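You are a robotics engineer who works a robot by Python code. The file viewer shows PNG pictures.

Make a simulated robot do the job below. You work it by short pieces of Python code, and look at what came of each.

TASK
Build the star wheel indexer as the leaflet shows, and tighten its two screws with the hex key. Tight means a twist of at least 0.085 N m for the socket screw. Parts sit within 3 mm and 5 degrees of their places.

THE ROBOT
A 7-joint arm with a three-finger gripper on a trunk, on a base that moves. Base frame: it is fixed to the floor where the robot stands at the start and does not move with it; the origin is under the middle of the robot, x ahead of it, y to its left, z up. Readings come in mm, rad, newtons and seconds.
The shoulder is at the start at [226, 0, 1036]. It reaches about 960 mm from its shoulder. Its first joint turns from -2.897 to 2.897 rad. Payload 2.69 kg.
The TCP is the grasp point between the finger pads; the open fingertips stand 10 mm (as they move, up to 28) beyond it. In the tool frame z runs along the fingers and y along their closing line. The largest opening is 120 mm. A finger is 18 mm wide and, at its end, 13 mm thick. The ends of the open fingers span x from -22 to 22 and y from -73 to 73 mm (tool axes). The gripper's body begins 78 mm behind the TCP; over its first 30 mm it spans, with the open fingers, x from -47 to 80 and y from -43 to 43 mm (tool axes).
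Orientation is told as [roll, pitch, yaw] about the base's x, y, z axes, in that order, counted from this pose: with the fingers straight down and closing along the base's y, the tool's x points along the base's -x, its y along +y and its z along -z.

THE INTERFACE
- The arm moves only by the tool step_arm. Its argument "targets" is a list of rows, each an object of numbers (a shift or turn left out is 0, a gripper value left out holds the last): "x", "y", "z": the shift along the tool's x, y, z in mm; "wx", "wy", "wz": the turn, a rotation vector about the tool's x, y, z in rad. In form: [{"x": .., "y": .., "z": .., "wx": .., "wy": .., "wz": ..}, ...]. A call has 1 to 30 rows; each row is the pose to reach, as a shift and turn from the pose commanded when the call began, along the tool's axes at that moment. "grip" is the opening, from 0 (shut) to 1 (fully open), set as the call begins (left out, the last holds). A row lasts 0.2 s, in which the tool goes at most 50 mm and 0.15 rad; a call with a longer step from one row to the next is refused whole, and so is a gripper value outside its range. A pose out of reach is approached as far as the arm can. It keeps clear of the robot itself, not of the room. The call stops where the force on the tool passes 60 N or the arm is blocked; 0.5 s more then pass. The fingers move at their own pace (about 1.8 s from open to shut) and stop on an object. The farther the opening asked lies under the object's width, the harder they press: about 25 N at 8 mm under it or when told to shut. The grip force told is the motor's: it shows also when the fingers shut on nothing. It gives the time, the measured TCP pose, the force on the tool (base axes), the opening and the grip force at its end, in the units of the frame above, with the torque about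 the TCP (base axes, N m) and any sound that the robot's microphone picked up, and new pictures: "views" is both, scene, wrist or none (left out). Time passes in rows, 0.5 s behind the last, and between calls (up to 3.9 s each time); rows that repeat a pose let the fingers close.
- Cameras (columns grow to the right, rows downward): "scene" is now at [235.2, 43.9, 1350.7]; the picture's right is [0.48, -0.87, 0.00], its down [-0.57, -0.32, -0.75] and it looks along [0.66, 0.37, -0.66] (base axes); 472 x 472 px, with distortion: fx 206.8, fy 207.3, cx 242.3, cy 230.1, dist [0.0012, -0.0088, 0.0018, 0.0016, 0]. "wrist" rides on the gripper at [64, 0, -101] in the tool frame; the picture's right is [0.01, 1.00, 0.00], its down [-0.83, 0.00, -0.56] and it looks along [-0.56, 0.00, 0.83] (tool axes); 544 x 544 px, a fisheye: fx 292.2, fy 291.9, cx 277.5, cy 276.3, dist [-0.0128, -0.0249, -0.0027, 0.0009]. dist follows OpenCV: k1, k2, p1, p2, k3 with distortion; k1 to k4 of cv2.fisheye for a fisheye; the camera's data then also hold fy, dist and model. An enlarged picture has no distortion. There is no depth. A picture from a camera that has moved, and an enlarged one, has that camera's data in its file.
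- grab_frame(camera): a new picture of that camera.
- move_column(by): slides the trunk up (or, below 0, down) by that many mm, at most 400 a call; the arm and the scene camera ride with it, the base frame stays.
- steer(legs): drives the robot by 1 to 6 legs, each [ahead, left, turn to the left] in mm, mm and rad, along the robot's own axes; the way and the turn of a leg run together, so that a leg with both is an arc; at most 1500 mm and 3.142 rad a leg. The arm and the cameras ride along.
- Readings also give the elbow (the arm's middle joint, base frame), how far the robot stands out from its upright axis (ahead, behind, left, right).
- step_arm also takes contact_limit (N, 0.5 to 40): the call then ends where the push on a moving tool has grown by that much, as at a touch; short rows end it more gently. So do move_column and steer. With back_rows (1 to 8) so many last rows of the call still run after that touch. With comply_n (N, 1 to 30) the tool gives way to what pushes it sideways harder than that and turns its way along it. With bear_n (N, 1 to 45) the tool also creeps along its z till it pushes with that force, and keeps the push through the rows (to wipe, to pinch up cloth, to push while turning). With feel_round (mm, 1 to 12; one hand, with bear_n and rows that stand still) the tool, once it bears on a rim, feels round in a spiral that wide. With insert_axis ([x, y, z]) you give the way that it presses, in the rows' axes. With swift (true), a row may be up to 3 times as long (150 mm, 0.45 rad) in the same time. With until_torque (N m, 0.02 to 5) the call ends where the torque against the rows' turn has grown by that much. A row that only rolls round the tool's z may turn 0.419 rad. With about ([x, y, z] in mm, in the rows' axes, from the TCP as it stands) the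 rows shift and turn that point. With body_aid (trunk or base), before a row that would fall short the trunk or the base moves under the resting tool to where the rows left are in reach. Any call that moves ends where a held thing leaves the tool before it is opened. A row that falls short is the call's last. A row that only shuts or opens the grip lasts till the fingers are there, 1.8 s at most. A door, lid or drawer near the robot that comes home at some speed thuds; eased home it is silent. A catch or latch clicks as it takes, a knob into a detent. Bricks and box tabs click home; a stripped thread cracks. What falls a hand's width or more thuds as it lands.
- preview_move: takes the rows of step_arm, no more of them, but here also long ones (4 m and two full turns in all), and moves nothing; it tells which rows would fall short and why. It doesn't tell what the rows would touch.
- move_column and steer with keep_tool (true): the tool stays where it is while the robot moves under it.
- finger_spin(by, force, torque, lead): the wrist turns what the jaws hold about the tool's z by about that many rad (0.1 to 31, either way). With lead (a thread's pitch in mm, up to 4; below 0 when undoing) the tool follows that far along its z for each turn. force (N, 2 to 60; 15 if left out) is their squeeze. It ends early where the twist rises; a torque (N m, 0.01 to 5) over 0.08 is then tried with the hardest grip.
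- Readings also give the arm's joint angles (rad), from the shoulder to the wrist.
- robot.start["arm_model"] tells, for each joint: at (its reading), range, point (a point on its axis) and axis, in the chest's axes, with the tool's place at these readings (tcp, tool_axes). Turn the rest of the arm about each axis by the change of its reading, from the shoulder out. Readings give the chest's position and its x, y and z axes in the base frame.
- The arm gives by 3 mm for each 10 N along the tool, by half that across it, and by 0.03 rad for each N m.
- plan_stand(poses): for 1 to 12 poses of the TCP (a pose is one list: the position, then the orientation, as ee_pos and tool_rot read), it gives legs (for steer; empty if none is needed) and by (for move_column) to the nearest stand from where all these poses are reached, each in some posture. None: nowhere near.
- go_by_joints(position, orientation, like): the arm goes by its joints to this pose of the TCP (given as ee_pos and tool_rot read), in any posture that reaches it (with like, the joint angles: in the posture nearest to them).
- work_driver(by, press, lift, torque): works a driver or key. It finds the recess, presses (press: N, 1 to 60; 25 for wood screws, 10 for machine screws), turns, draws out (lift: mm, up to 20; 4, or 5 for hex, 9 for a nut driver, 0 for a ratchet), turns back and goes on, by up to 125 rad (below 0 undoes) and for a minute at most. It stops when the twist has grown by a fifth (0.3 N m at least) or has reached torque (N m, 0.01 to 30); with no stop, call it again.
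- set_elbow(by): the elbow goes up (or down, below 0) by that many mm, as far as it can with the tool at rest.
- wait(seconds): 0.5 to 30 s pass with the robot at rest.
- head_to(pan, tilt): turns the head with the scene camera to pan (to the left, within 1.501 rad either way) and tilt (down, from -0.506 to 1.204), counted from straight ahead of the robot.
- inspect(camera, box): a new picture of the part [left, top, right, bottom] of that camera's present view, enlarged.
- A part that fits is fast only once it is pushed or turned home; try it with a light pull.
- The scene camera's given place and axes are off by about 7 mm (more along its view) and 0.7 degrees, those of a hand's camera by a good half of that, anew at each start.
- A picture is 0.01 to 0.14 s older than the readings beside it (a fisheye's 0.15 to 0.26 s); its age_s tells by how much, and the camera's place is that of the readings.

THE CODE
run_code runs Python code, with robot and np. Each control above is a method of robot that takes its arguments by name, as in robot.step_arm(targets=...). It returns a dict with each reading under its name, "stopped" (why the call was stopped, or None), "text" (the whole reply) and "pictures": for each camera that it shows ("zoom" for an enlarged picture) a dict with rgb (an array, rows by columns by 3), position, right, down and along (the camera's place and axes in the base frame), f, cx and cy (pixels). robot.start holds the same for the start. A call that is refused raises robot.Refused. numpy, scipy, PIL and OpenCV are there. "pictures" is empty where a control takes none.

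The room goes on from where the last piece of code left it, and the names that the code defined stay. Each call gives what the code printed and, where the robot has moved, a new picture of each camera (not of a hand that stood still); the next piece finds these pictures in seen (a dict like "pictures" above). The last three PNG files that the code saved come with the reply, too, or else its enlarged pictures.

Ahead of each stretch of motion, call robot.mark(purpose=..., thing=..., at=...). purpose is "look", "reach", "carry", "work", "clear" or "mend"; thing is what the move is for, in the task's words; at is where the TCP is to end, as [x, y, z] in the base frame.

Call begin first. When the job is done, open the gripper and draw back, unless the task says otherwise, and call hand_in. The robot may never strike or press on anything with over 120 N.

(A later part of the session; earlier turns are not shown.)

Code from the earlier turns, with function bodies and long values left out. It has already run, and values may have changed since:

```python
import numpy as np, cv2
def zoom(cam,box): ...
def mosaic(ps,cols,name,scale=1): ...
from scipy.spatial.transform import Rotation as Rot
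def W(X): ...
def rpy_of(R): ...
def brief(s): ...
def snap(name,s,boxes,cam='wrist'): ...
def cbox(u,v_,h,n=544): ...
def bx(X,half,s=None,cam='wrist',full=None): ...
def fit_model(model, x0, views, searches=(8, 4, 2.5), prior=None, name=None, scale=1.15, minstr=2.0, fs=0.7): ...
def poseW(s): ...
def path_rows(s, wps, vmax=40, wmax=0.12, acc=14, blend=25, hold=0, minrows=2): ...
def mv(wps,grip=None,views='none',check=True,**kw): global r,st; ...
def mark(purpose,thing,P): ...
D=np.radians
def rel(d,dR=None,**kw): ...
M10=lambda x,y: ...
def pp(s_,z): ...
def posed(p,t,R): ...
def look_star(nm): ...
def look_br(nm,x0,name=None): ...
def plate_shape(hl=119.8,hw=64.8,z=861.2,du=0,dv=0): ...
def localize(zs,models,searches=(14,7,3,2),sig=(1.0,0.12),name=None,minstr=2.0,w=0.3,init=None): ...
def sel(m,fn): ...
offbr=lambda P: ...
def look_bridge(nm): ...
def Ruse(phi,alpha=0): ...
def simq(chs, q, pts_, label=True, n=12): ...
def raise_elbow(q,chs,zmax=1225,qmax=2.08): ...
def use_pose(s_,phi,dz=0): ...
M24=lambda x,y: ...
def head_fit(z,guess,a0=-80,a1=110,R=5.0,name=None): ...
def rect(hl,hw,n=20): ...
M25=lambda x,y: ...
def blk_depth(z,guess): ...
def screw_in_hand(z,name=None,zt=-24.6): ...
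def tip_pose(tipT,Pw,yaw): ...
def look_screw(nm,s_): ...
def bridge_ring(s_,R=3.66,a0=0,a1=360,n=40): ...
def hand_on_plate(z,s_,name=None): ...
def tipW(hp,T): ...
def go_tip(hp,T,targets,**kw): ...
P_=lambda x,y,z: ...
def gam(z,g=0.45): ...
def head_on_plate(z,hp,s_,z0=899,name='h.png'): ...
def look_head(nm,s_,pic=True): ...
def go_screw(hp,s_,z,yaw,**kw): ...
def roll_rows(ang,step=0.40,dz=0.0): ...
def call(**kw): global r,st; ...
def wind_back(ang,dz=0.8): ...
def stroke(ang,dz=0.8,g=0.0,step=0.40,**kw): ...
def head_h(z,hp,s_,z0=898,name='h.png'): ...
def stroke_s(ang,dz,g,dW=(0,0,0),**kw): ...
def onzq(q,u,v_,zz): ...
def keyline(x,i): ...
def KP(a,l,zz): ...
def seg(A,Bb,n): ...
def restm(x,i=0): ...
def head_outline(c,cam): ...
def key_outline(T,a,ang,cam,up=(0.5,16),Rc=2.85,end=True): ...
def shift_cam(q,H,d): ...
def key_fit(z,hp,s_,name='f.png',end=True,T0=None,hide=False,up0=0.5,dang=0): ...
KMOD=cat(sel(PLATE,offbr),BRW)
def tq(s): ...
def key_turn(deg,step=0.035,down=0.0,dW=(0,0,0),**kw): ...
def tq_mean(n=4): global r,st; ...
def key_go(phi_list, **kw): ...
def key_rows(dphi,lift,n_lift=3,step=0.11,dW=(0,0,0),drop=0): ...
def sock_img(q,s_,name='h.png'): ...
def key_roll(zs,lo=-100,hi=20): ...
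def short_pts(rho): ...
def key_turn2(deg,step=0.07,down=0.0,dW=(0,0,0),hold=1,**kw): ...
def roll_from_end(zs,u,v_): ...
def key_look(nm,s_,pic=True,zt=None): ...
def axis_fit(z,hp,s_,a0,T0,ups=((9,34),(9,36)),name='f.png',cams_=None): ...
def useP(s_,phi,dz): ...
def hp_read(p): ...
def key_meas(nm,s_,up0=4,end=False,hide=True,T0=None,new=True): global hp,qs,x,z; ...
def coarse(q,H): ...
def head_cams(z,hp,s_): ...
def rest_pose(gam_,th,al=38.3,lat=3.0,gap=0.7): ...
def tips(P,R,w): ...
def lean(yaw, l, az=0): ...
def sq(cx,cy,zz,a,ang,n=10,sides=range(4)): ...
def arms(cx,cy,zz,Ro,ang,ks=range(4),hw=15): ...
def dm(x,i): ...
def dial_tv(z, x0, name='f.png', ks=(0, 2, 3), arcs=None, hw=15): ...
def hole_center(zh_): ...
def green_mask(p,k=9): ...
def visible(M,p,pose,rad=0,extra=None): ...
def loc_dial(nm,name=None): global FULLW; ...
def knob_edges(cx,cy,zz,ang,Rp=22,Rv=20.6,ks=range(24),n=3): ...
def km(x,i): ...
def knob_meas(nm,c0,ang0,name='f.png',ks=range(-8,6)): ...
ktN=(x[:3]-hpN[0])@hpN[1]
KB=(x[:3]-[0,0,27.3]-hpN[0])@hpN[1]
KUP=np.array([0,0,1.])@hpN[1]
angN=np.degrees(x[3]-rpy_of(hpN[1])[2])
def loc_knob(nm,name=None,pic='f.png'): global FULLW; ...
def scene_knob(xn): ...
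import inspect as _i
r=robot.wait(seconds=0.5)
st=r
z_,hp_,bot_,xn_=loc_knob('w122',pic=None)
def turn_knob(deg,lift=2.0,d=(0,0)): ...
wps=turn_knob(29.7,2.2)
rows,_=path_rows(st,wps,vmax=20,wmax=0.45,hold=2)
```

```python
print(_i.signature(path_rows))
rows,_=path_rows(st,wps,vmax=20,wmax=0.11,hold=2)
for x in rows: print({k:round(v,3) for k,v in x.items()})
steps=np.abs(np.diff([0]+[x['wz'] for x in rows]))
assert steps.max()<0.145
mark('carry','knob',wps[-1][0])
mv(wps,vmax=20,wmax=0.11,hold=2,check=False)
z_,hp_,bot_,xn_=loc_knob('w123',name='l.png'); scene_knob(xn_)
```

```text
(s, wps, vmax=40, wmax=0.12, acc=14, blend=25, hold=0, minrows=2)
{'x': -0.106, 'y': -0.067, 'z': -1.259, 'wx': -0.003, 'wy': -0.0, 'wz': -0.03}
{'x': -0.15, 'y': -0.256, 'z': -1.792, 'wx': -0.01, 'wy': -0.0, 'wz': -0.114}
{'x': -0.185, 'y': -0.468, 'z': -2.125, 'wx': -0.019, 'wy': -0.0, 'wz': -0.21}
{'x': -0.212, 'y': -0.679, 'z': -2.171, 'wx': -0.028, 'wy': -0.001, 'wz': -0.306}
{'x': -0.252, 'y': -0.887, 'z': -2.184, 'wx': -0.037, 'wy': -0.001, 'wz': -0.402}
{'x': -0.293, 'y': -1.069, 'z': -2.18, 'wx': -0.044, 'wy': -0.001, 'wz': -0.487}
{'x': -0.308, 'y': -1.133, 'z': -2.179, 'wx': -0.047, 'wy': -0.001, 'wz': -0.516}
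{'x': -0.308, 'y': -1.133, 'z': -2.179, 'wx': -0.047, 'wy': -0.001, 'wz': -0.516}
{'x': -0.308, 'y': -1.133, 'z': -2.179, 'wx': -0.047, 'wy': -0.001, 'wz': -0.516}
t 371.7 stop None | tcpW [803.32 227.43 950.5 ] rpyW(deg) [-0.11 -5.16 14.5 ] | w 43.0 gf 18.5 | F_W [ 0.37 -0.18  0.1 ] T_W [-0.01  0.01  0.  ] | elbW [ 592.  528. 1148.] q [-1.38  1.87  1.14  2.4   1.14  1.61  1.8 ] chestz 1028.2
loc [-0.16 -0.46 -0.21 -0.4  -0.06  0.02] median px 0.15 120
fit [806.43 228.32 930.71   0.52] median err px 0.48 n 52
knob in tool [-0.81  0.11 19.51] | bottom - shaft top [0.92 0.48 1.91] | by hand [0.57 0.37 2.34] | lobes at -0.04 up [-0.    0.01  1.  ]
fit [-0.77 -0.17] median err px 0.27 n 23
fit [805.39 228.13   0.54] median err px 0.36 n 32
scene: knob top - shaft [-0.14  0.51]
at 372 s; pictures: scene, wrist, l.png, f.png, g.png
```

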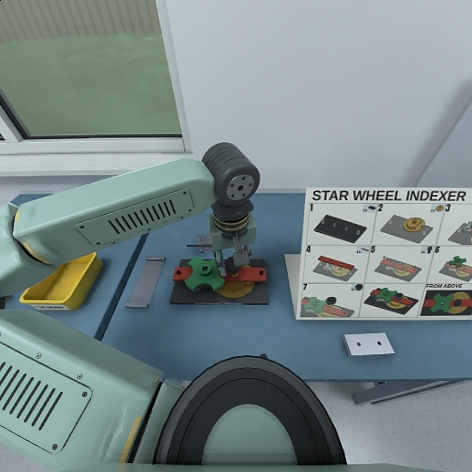

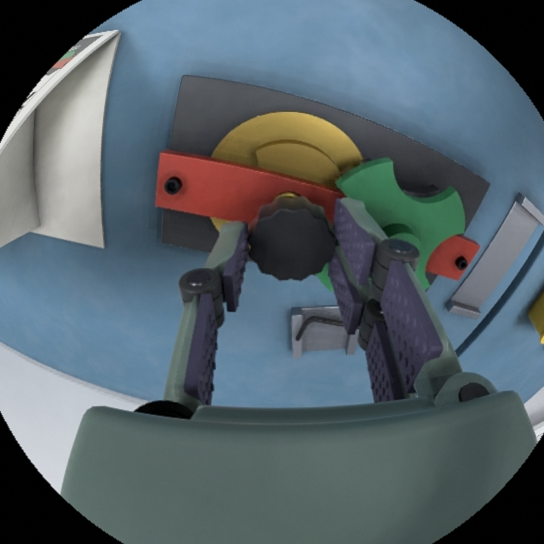

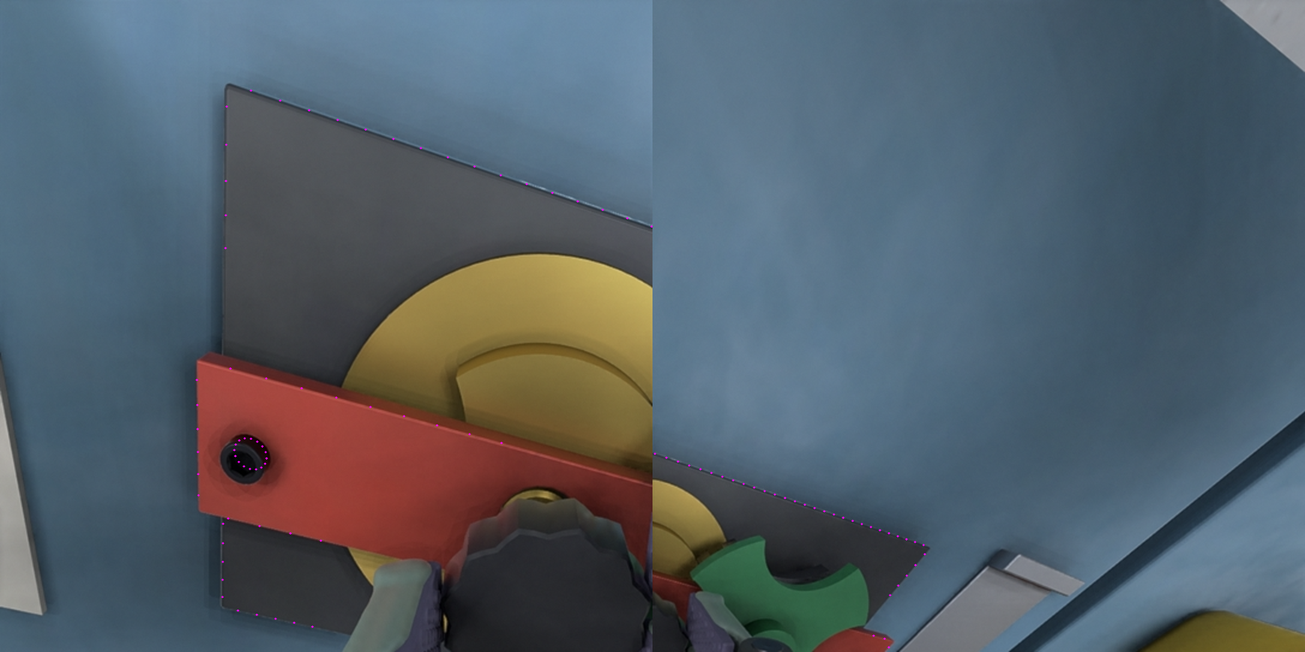

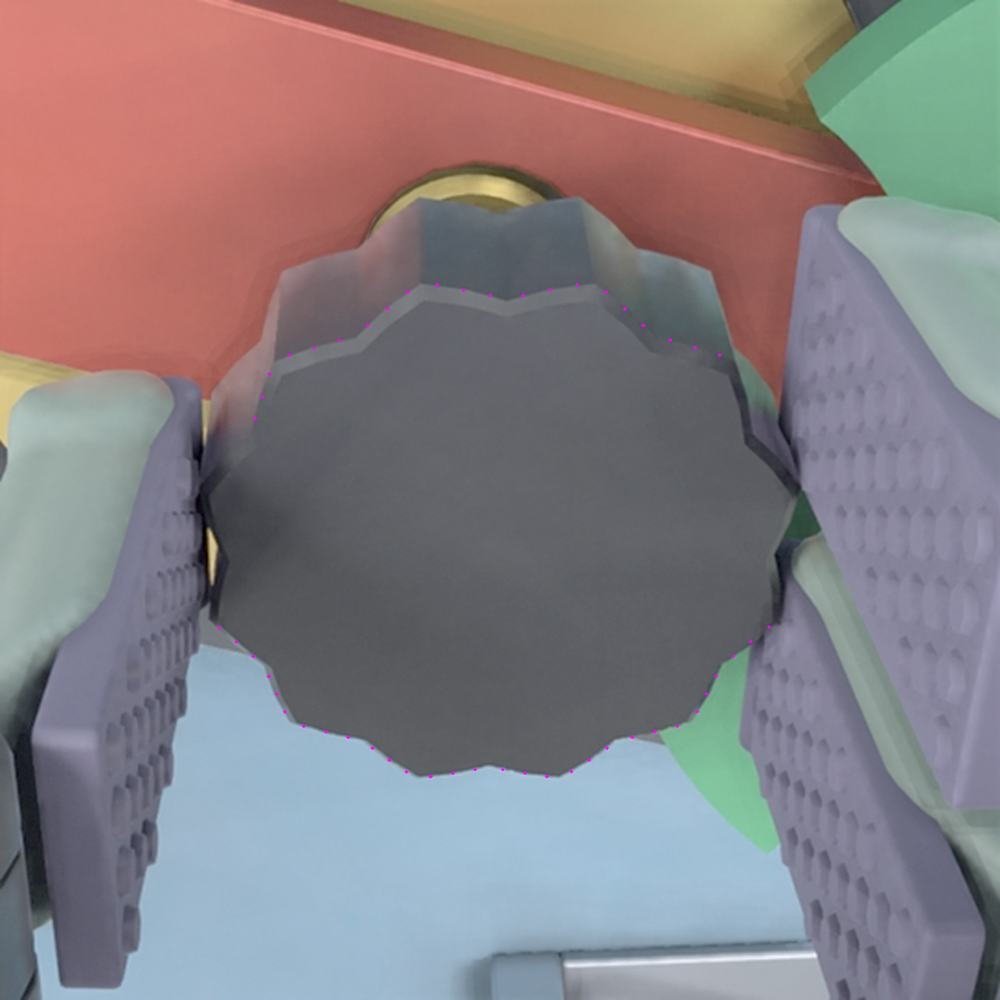

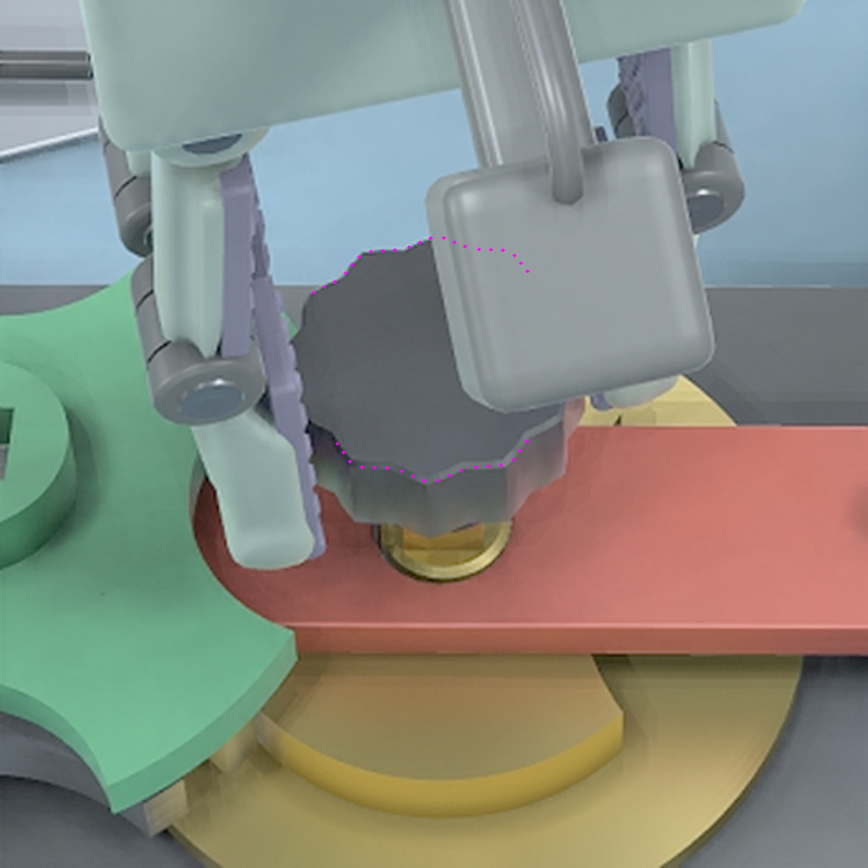

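```python
t,R=poseW(st)
mark('carry','knob',t+np.array([0,0,-14]))
mv([(t+np.array([-0.3,-0.35,-0.8]),R),(t+np.array([-0.3,-0.35,-14.2]),R)],vmax=5,blend=0.5,check=False,contact_limit=4)
z_,hp_,bot_,xn_=loc_knob('w124',pic=None)
mosaic([gam(z_['knob'],0.6),gam(zoom('scene',bx(pp(-35,900),32,cam='scene')),0.6)],2,'m.png',0.7)
```

```text
t 372.8 stop stopped in row 3: the force on the tool changed by as much as was asked; the commanded pose now lies on the row's line, as far along as the tool got | tcpW [802.81 227.44 949.1 ] rpyW(deg) [-0.29 -5.21 14.44] | w 43.0 gf 19.3 | F_W [-0.08  0.12  1.  ] T_W [-0.03 -0.01 -0.01] | elbW [ 592.  528. 1147.] q [-1.38  1.86  1.14  2.41  1.14  1.6   1.79] chestz 1028.1
  >> ["stopped in row 3: the force on the tool changed by as much as was asked; the commanded pose now lies on the row's line, as far along as the tool got"]
loc [-0.15 -1.06 -0.13 -0.32  0.13 -0.06] median px 0.25 117
fit [805.21 227.25 929.19   0.52] median err px 0.46 n 52
knob in tool [-0.77  0.12 19.44] | bottom - shaft top [-0.26 -0.55  0.39] | by hand [-0.57 -0.66  0.75] | lobes at -0.12 up [-0.    0.01  1.  ]
at 373 s; pictures: scene, wrist, m.png
```

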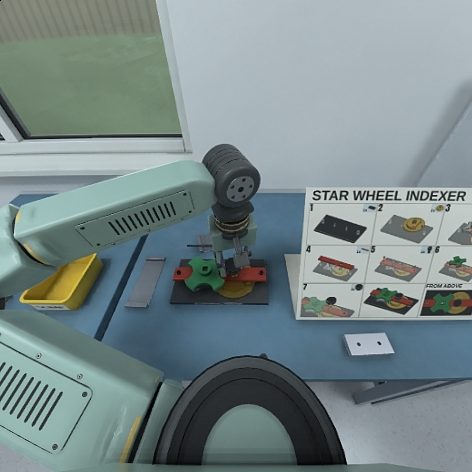

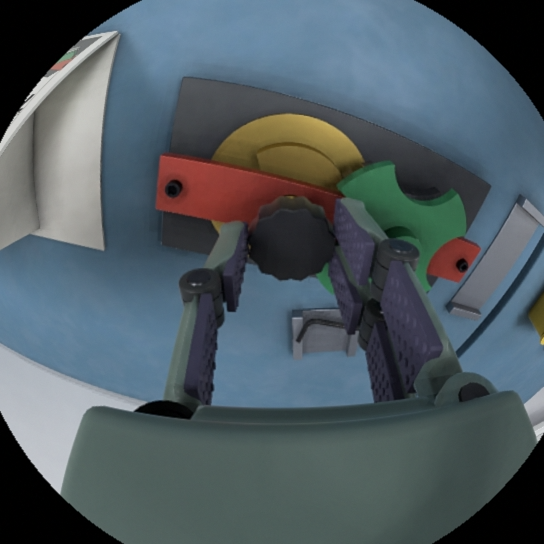

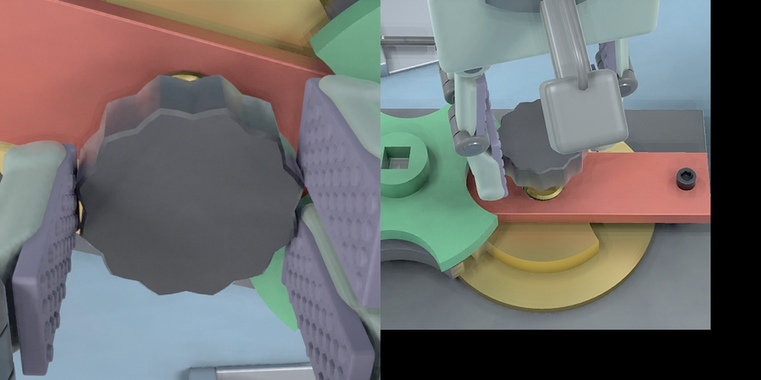

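```python
wps=turn_knob(30.0,2.6,d=(0.3,0.4))
mark('carry','knob',wps[-1][0])
mv(wps,vmax=20,wmax=0.11,hold=2,check=True)
def loc_knob2(nm,boxes,name=None,pic='f.png'):
    global FULLW
    v=snap(nm,st,dict(a=boxes[0],b=boxes[1],knob=cbox(291,243,70))); z=v['z']; FULLW=v['full']; h0=hp_read(z['a'])
    hp=localize([z['a'],z['b']],[visible(KMOD,z['a'],h0),visible(KMOD,z['b'],h0)],searches=(14,8,4,2),name=name)
    q1=posed(gam(z['knob'],0.6),*hp); c=hp[0]+hp[1]@ktN; a0=rpy_of(hp[1])[2]+D(angN)
    x=fit_model(lambda x,i:knob_edges(x[0],x[1],x[2],x[3],21.73,19.79,ks=list(range(-6,4))+list(range(8,15))),[c[0],c[1],c[2],a0],[q1],searches=(6,3,2),name=pic,minstr=1.0,prior=lambda x:np.array([(x[2]-c[2])*3]))
    up=hp[1]@KUP; bot=x[:3]-up*27.3
    print('knob in tool',(x[:3]-hp[0])@hp[1],'| bottom - shaft top',bot-pp(-35,901.5),'| by hand',hp[0]+hp[1]@KB-pp(-35,901.5),'| lobes at',round((np.degrees(x[3])+15)%30-15,2),'up',up)
    return z,hp,bot,x
BX3=[cbox(250,150,105),cbox(420,240,100)]
z_,hp_,bot_,xn_=loc_knob2('w125',BX3,name='l.png',pic=None); scene_knob(xn_)
```

```text
t 374.6 stop None | tcpW [802.05 226.27 951.4 ] rpyW(deg) [-0.29 -5.16 44.29] | w 43.0 gf 19.0 | F_W [-0.19  0.55  0.5 ] T_W [ 0.    0.01 -0.02] | elbW [ 593.  517. 1170.] q [-1.37  1.94  1.16  2.39  1.11  1.59  1.28] chestz 1027.3
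loc [-0.07 -1.79 -0.5  -0.21 -0.21  0.05] median px 0.13 134
fit [805.44 227.6  931.58   1.05] median err px 0.49 n 52
knob in tool [-0.81  0.19 19.56] | bottom - shaft top [-0.   -0.14  2.78] | by hand [-0.19 -0.47  3.27] | lobes at 0.1 up [-0.  0.  1.]
fit [-1.07  0.21] median err px 0.23 n 14
fit [804.46 227.83   1.04] median err px 0.7 n 38
scene: knob top - shaft [-1.07  0.21]
at 375 s; pictures: scene, wrist, l.png, g.png
```

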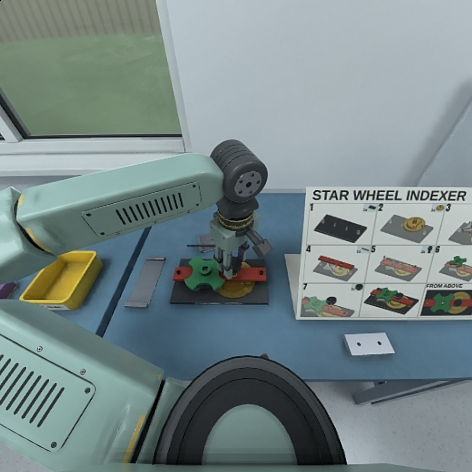

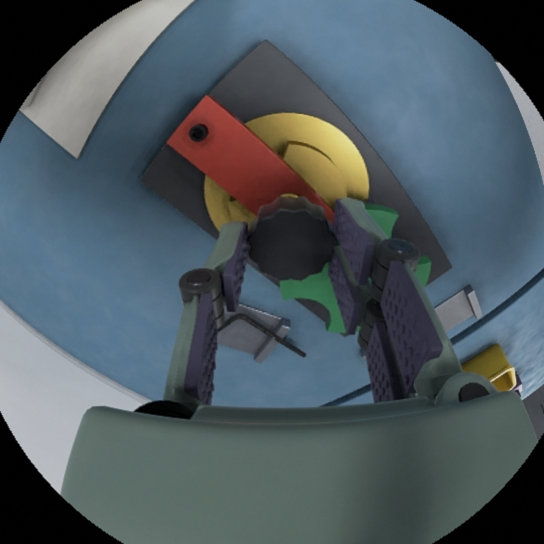

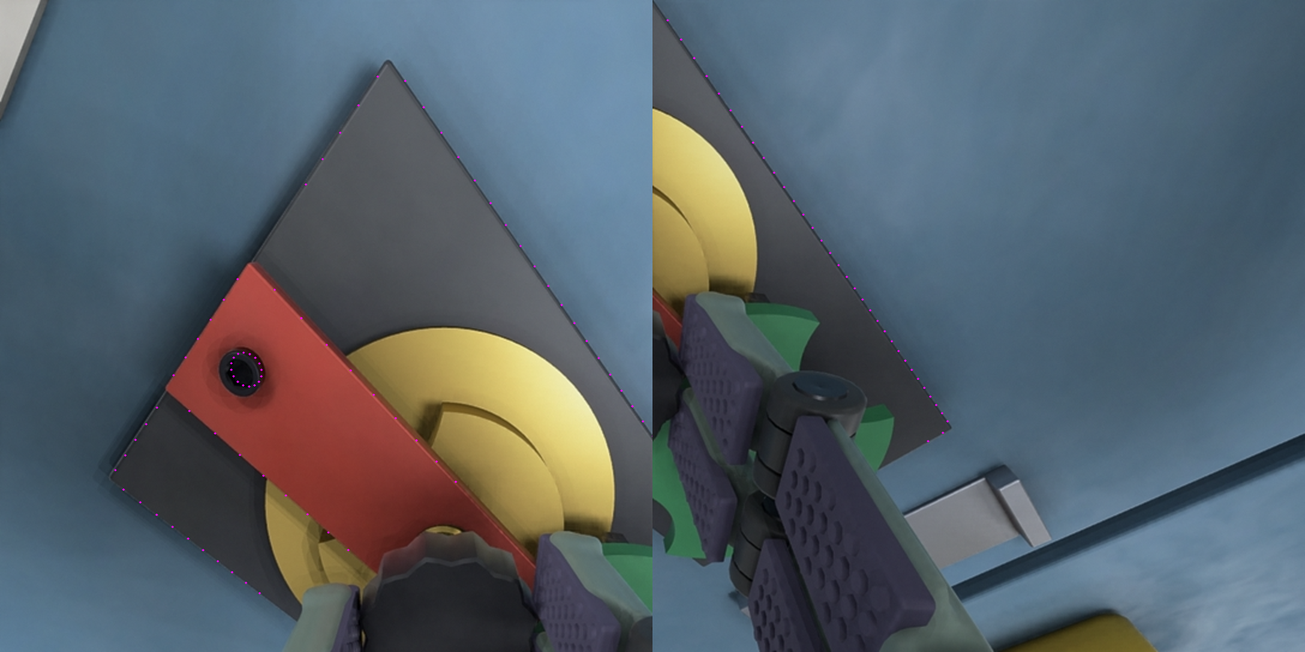

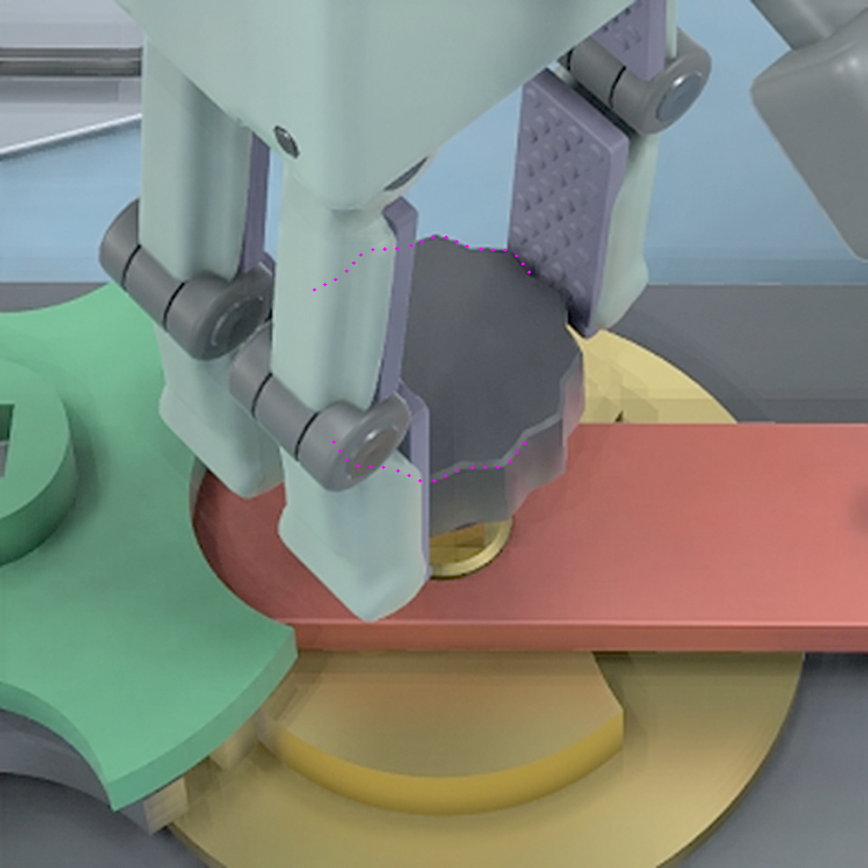

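```python
t,R=poseW(st)
mark('carry','knob',t+np.array([0,0,-15]))
mv([(t+np.array([0.5,0.25,-1.2]),R),(t+np.array([0.5,0.25,-15.2]),R)],vmax=5,blend=0.5,check=False,contact_limit=4)
z_,hp_,bot_,xn_=loc_knob2('w126',BX3,pic=None)
mosaic([gam(z_['knob'],0.6),gam(zoom('scene',bx(pp(-35,900),32,cam='scene')),0.6)],2,'m.png',0.9)
```

```text
t 375.6 stop stopped in row 3: the force on the tool changed by as much as was asked; the commanded pose now lies on the row's line, as far along as the tool got | tcpW [802.27 228.26 949.2 ] rpyW(deg) [-0.11 -5.1  44.35] | w 43.0 gf 19.5 | F_W [-0.64 -1.09 -0.3 ] T_W [-0.01 -0.02  0.03] | elbW [ 593.  518. 1169.] q [-1.37  1.93  1.16  2.39  1.12  1.59  1.27] chestz 1027.2
  >> ["stopped in row 3: the force on the tool changed by as much as was asked; the commanded pose now lies on the row's line, as far along as the tool got"]
loc [ 1.   -0.33 -0.91 -0.22 -0.14 -0.05] median px 0.1 130
fit [805.9  227.74 929.34   1.05] median err px 0.5 n 51
knob in tool [-0.97  0.23 19.83] | bottom - shaft top [0.43 0.01 0.54] | by hand [ 0.14 -0.48  1.28] | lobes at -0.01 up [-0.  0.  1.]
at 376 s; pictures: scene, wrist, m.png
```

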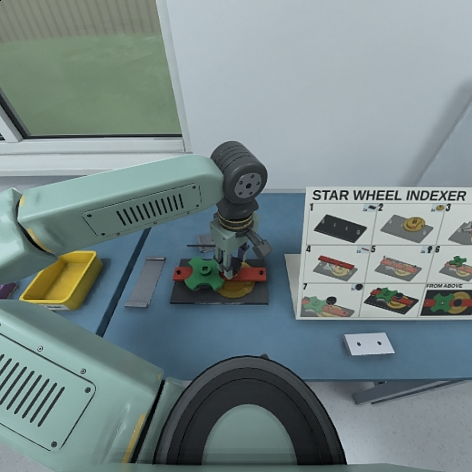

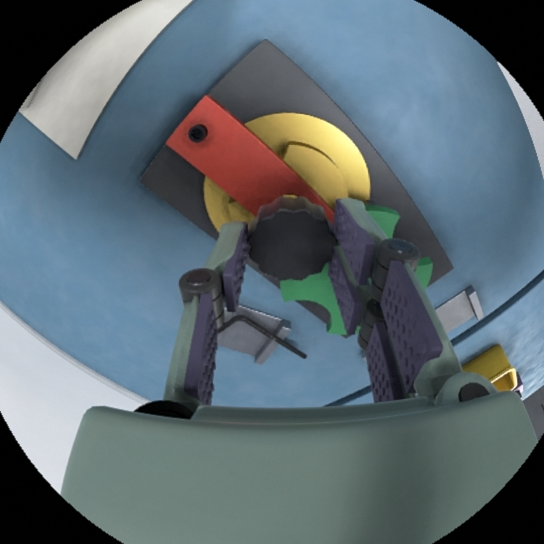

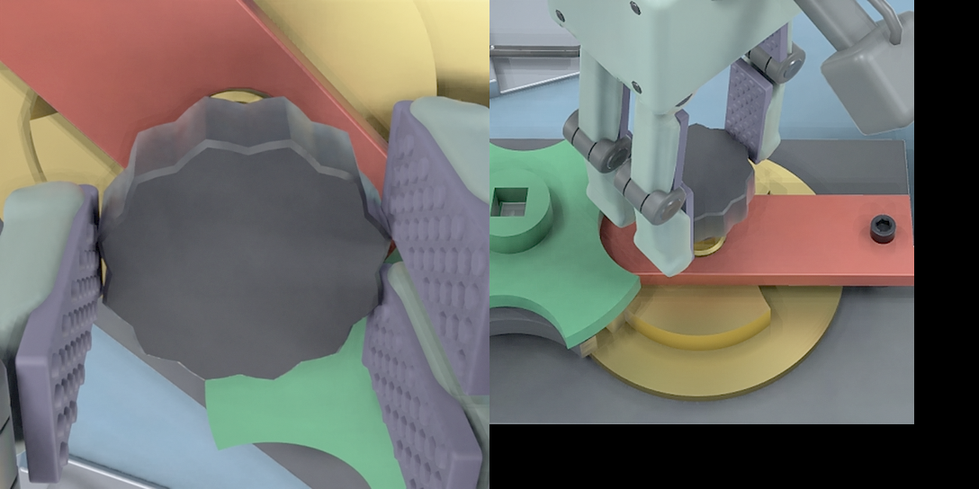

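```python
import os
print(os.getcwd(), sorted(os.listdir('.'))[:200])
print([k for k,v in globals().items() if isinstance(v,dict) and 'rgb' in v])
p7=zoom('scene',[298,280,366,322]); p8=zoom('scene',[360,278,428,322]); p9=zoom('scene',[420,278,472,322])
mosaic([gam(p7,0.7),gam(p8,0.7),gam(p9,0.7)],2,'m.png',1.5)
```

```text
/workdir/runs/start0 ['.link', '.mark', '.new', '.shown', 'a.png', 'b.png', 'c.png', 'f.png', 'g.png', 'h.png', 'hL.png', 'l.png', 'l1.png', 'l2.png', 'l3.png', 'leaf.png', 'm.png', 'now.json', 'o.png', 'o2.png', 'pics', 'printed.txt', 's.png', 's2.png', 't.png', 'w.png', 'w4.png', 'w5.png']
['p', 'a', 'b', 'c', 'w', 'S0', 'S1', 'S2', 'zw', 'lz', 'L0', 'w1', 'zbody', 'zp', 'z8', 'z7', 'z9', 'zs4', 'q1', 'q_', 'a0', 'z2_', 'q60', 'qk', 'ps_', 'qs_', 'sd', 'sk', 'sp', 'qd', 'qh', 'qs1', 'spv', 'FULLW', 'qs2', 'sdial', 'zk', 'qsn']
at 376 s; pictures: m.png
```

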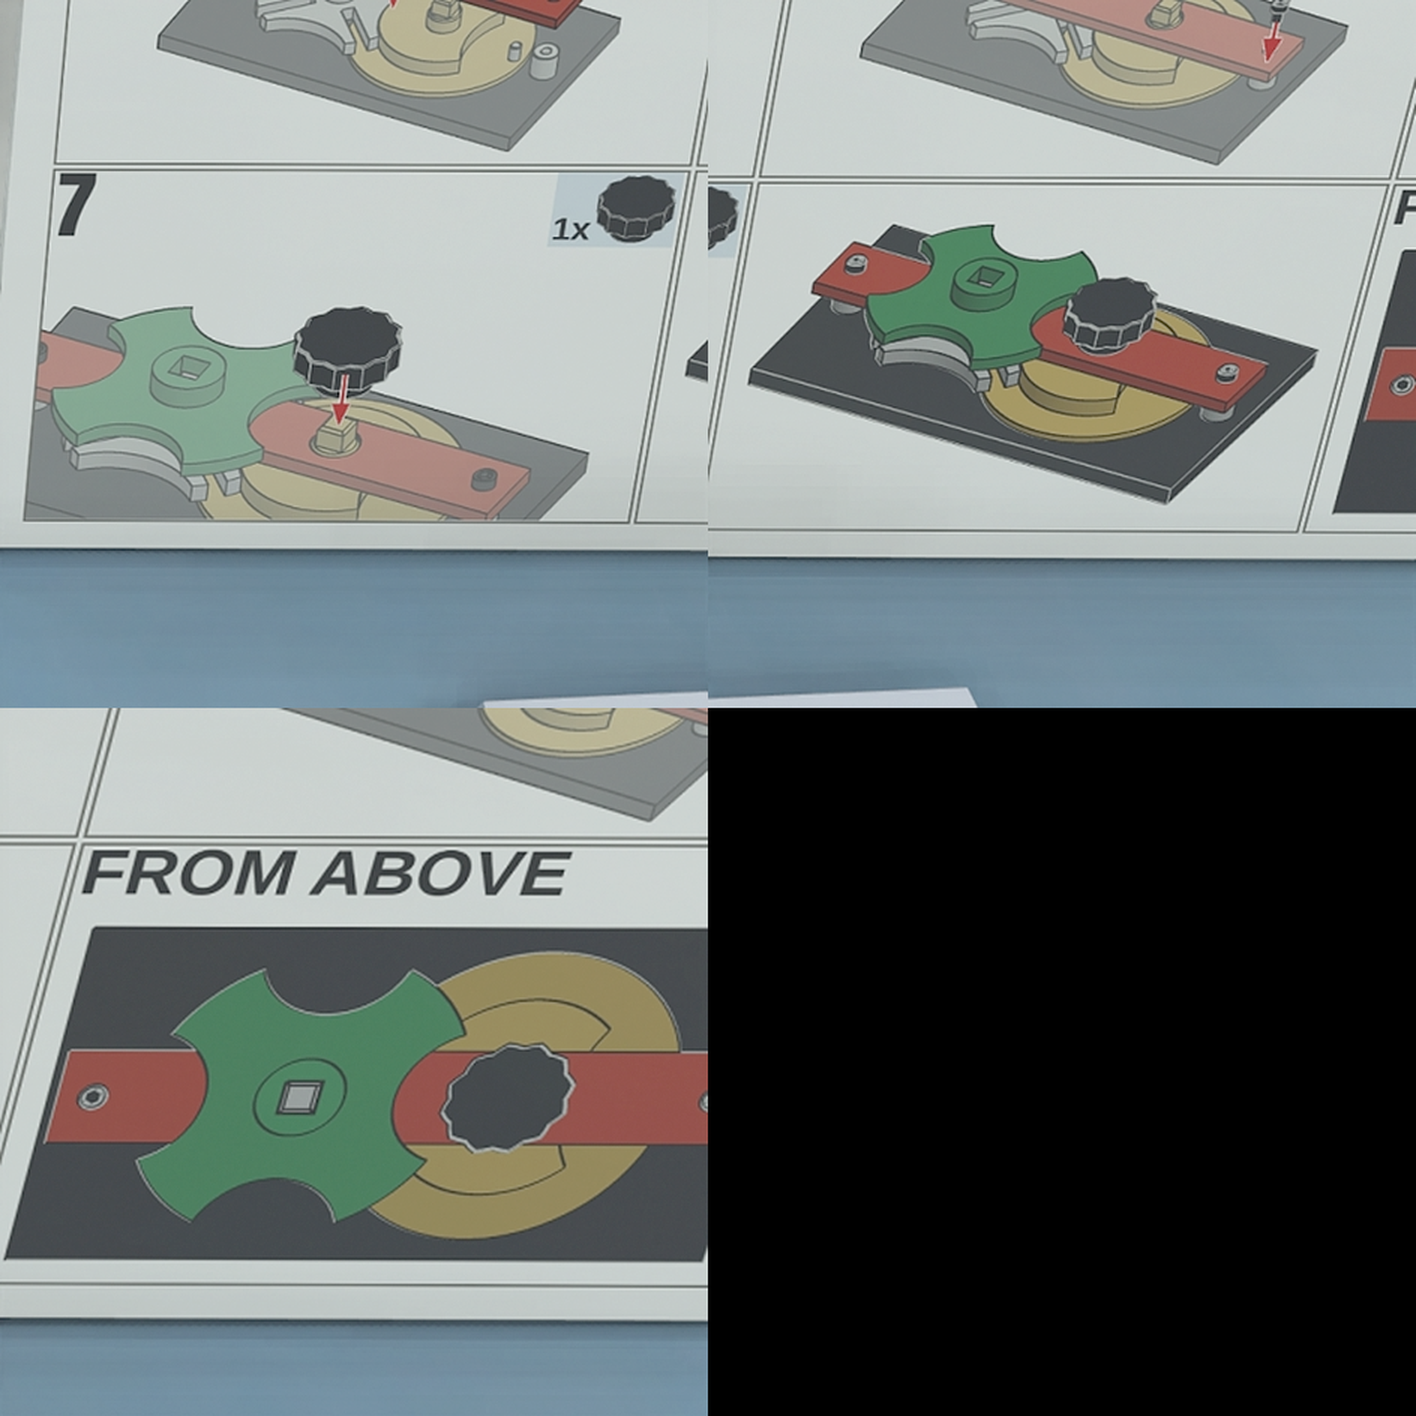

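```python
import cv2
im=np.asarray(p9['rgb']).astype(np.uint8); s=im.shape[0]/708
# affine from the dial's tips (square to the plate)
src=np.float32([[264,969-708],[413,969-708],[467,1034-708],[428,1159-708],[334,1222-708],[190,1222-708],[137,1160-708],[171,1034-708]])*s
a_=np.radians([115,65,25,-25,-65,-115,-155,155])
dst=np.float32(np.c_[350+250*np.cos(a_),400-250*np.sin(a_)])
H,_=cv2.findHomography(src,dst)
o=cv2.warpPerspective(im,H,(1000,800),flags=cv2.INTER_CUBIC)
o=(255*(o/255.)**0.7).astype(np.uint8)
cv2.line(o,(0,400),(1000,400),(255,0,255),1)
pk=zoom('scene',[448,298,468,318])
mosaic([o,cv2.resize(np.asarray(gam(pk,0.7)['rgb']).astype(np.uint8),(800,800),interpolation=cv2.INTER_CUBIC)],2,'m.png',0.9)
```

```text
at 376 s; pictures: m.png
```

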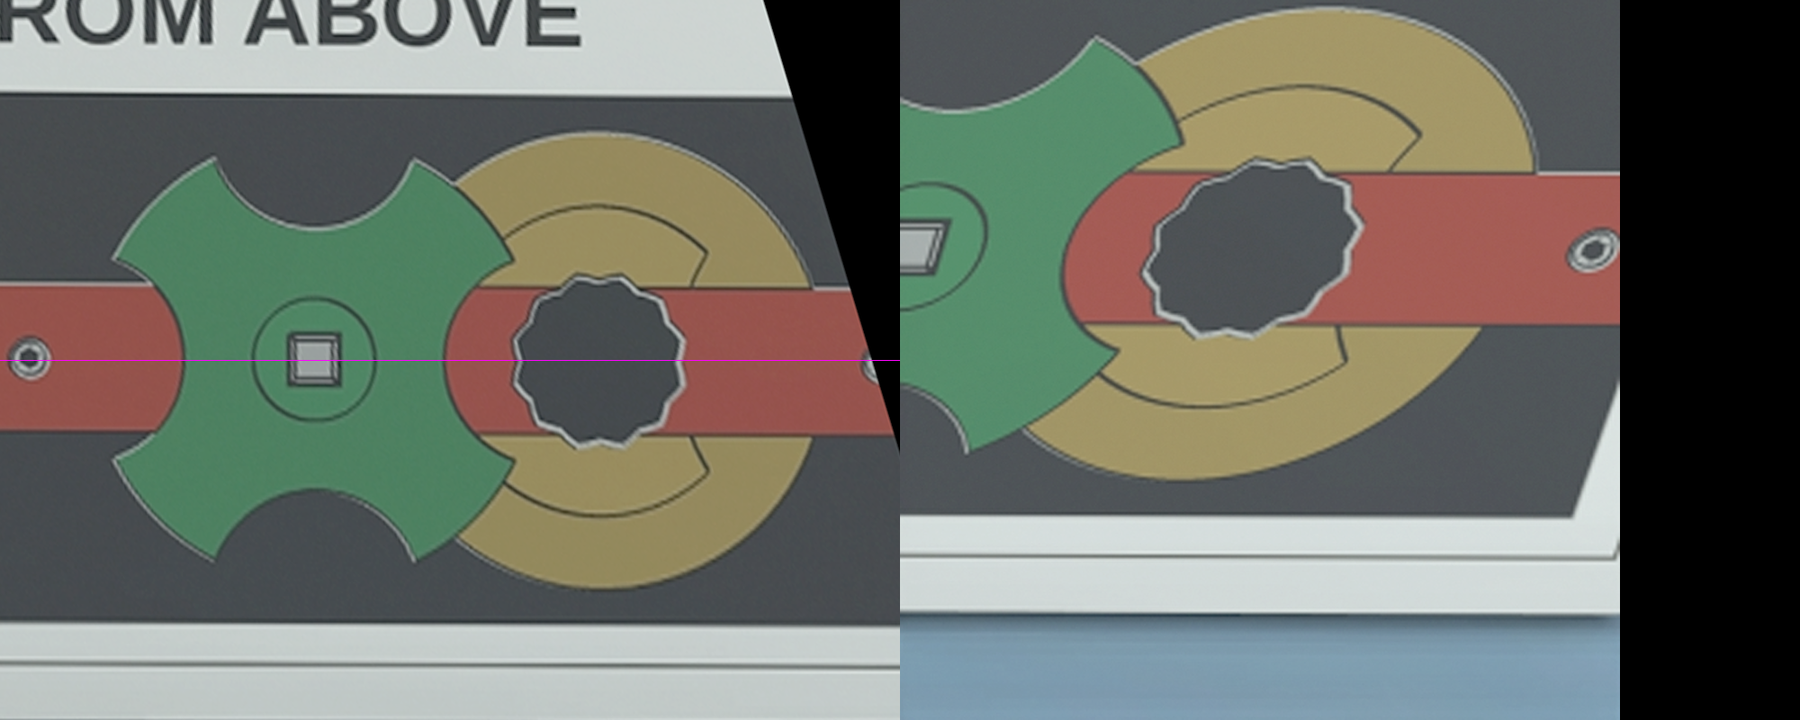

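```python
wps=turn_knob(-15.1,2.2,d=(0.0,0.2))
mark('carry','knob',wps[-1][0])
mv(wps,vmax=20,wmax=0.11,hold=2,check=True)
BX2=[cbox(235,160,105),cbox(420,210,100)]
z_,hp_,bot_,xn_=loc_knob2('w127',BX2,name='l.png',pic=None); scene_knob(xn_)
```

```text
t 376.9 stop None | tcpW [801.78 228.37 951.9 ] rpyW(deg) [-0.29 -5.1  29.28] | w 43.0 gf 18.9 | F_W [-0.04  0.31 -0.4 ] T_W [0.   0.   0.01] | elbW [ 597.  526. 1150.] q [-1.36  1.87  1.13  2.4   1.14  1.63  1.52] chestz 1027.3
loc [ 2.14 -0.99 -0.84 -0.31 -0.13  0.14] median px 0.05 126
fit [804.9  228.32 931.75   0.78] median err px 0.48 n 52
knob in tool [-0.93  0.15 19.75] | bottom - shaft top [-0.58  0.47  2.95] | by hand [-0.99  0.17  3.62] | lobes at 14.89 up [-0.    0.01  1.  ]
fit [-0.83 -0.24] median err px 0.47 n 24
fit [803.4  229.02   0.78] median err px 0.28 n 37
scene: knob top - shaft [-2.12  1.4 ]
at 377 s; pictures: scene, wrist, l.png, g.png
```

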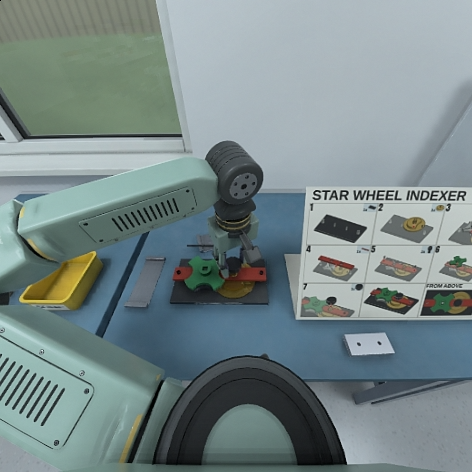

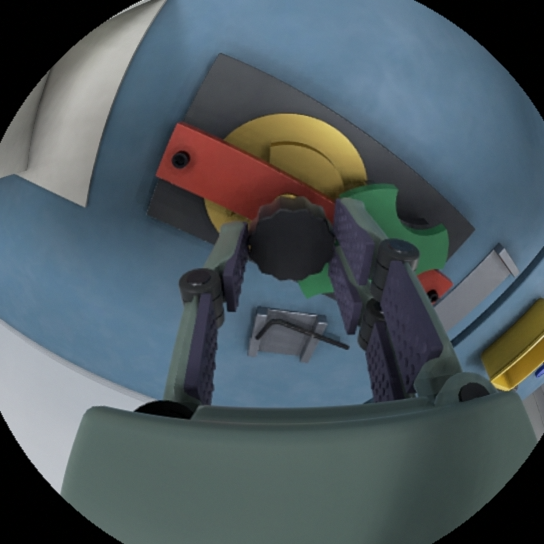

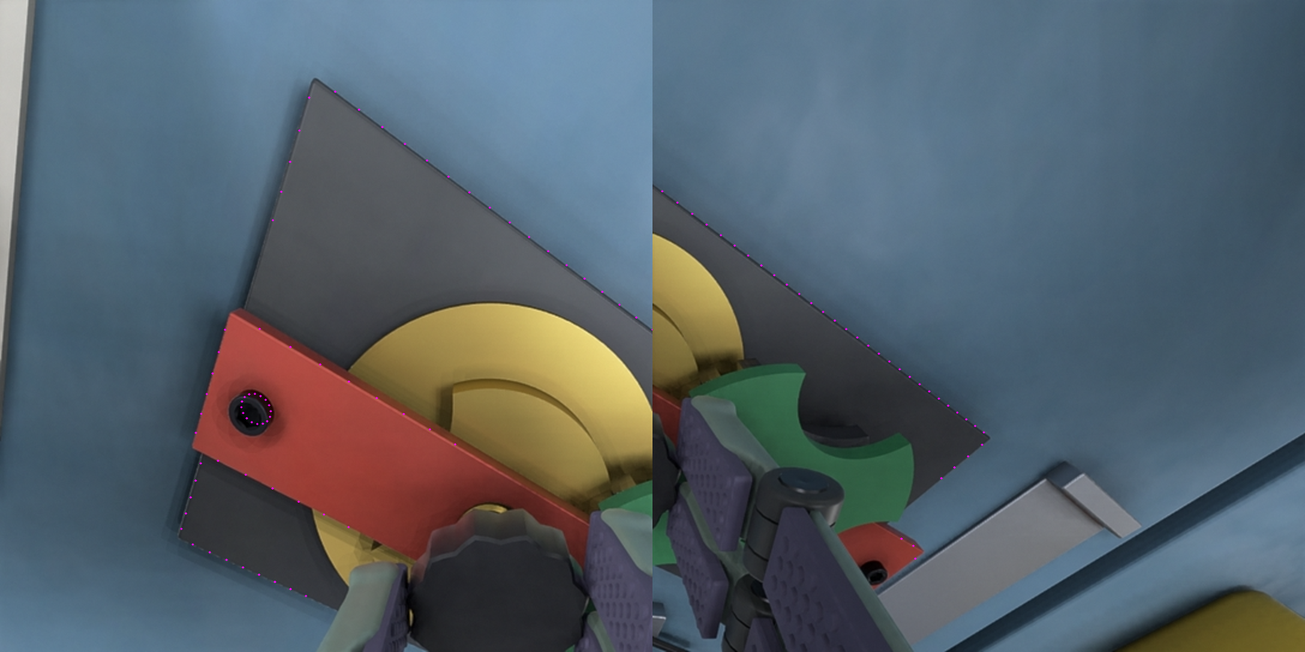

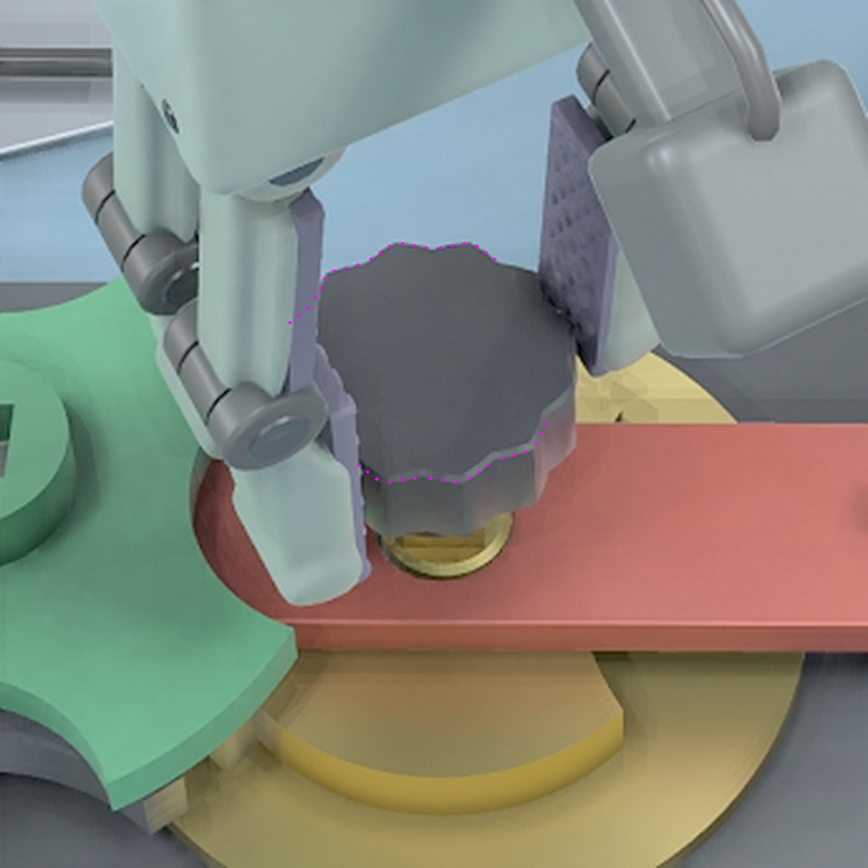

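```python
t,R=poseW(st)
mark('carry','knob',t+np.array([1,-0.6,-15.5]))
mv([(t+np.array([0.95,-0.55,-1.2]),R),(t+np.array([0.95,-0.55,-15.5]),R)],vmax=5,blend=0.5,check=False,contact_limit=4)
z_,hp_,bot_,xn_=loc_knob2('w128',BX2,pic=None)
mosaic([gam(z_['knob'],0.6),gam(zoom('scene',bx(pp(-35,900),32,cam='scene')),0.6)],2,'m.png',0.9)
```

```text
t 378.0 stop stopped in row 3: the force on the tool changed by as much as was asked; the commanded pose now lies on the row's line, as far along as the tool got | tcpW [805.17 228.48 949.  ] rpyW(deg) [-0.34 -4.98 29.34] | w 43.0 gf 19.0 | F_W [0.   0.51 0.4 ] T_W [0.03 0.   0.02] | elbW [ 600.  525. 1145.] q [-1.36  1.87  1.14  2.39  1.15  1.63  1.52] chestz 1027.3
  >> ["stopped in row 3: the force on the tool changed by as much as was asked; the commanded pose now lies on the row's line, as far along as the tool got"]
loc [ 1.68 -0.61 -1.04 -0.41 -0.08 -0.06] median px 0.05 129
fit [807.3  228.2  929.33   0.79] median err px 0.51 n 52
knob in tool [-0.94  0.13 19.76] | bottom - shaft top [1.8  0.37 0.53] | by hand [1.37 0.08 1.2 ] | lobes at 14.98 up [-0.    0.01  1.  ]
at 378 s; pictures: scene, wrist, m.png
```

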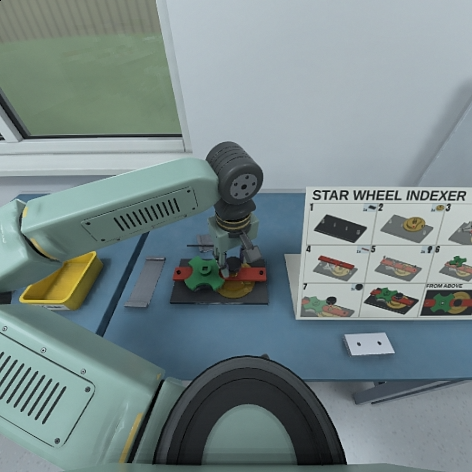

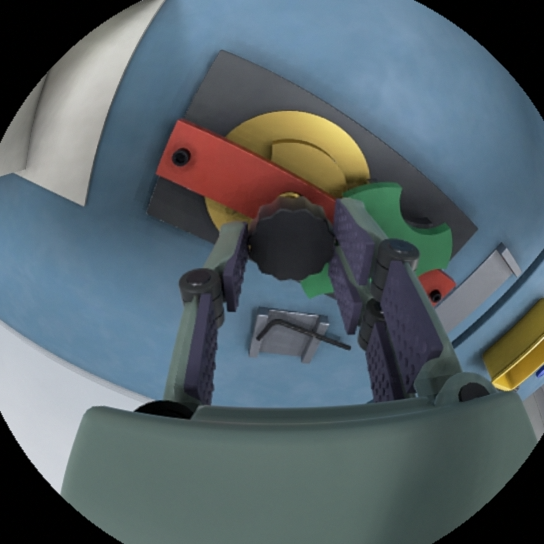

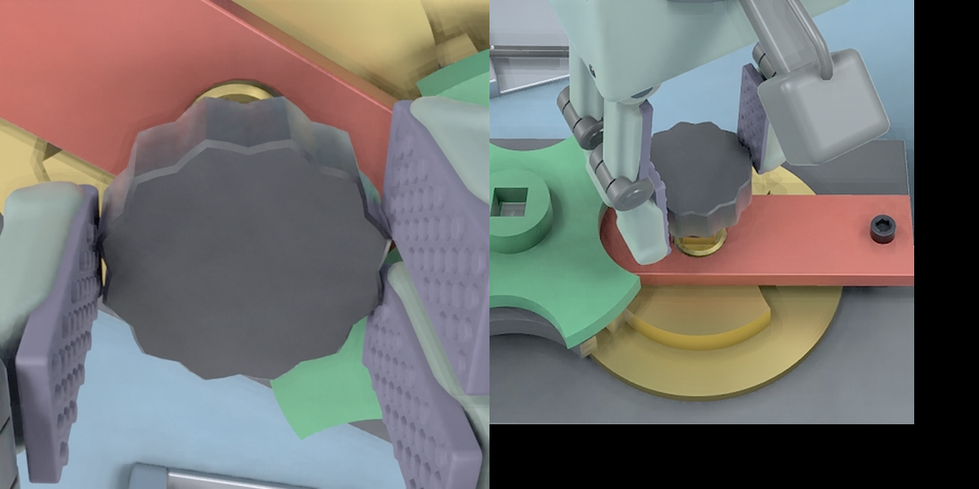

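```python
t,R=poseW(st)
dn=R.T@np.array([0,0,-1.0]); d=R.T@np.array([-1.2,-0.2,0])
rows=[dict(x=float(d[0]*f),y=float(d[1]*f),z=float(d[2]*f)) for f in (0.4,0.8,1,1,1,1,1)]
mark('carry','knob',t+np.array([-1.2,0,-12]))
call(targets=rows,bear_n=4,insert_axis=[float(x) for x in dn])
z_,hp_,bot_,xn_=loc_knob2('w129',BX2,pic=None)
mosaic([gam(z_['knob'],0.6),gam(zoom('scene',bx(pp(-35,900),32,cam='scene')),0.6)],2,'m.png',0.9)
```

```text
t 379.5 stop None | tcpW [801.59 227.49 950.1 ] rpyW(deg) [-0.34 -4.98 29.34] | w 43.0 gf 18.9 | F_W [ 0.04 -0.31  5.7 ] T_W [0.05 0.03 0.04] | elbW [ 600.  525. 1145.] q [-1.36  1.87  1.14  2.4   1.15  1.63  1.52] chestz 1027.4
   meanF_W [0.56 0.27 3.82]
loc [ 1.4  -1.02 -1.29 -0.37 -0.13 -0.08] median px 0.12 126
fit [806.06 227.47 929.55   0.79] median err px 0.49 n 52
knob in tool [-0.84  0.14 19.6 ] | bottom - shaft top [ 0.63 -0.36  0.75] | by hand [ 0.3  -0.6   1.27] | lobes at 15.0 up [-0.    0.01  1.  ]
at 380 s; pictures: scene, wrist, m.png
```

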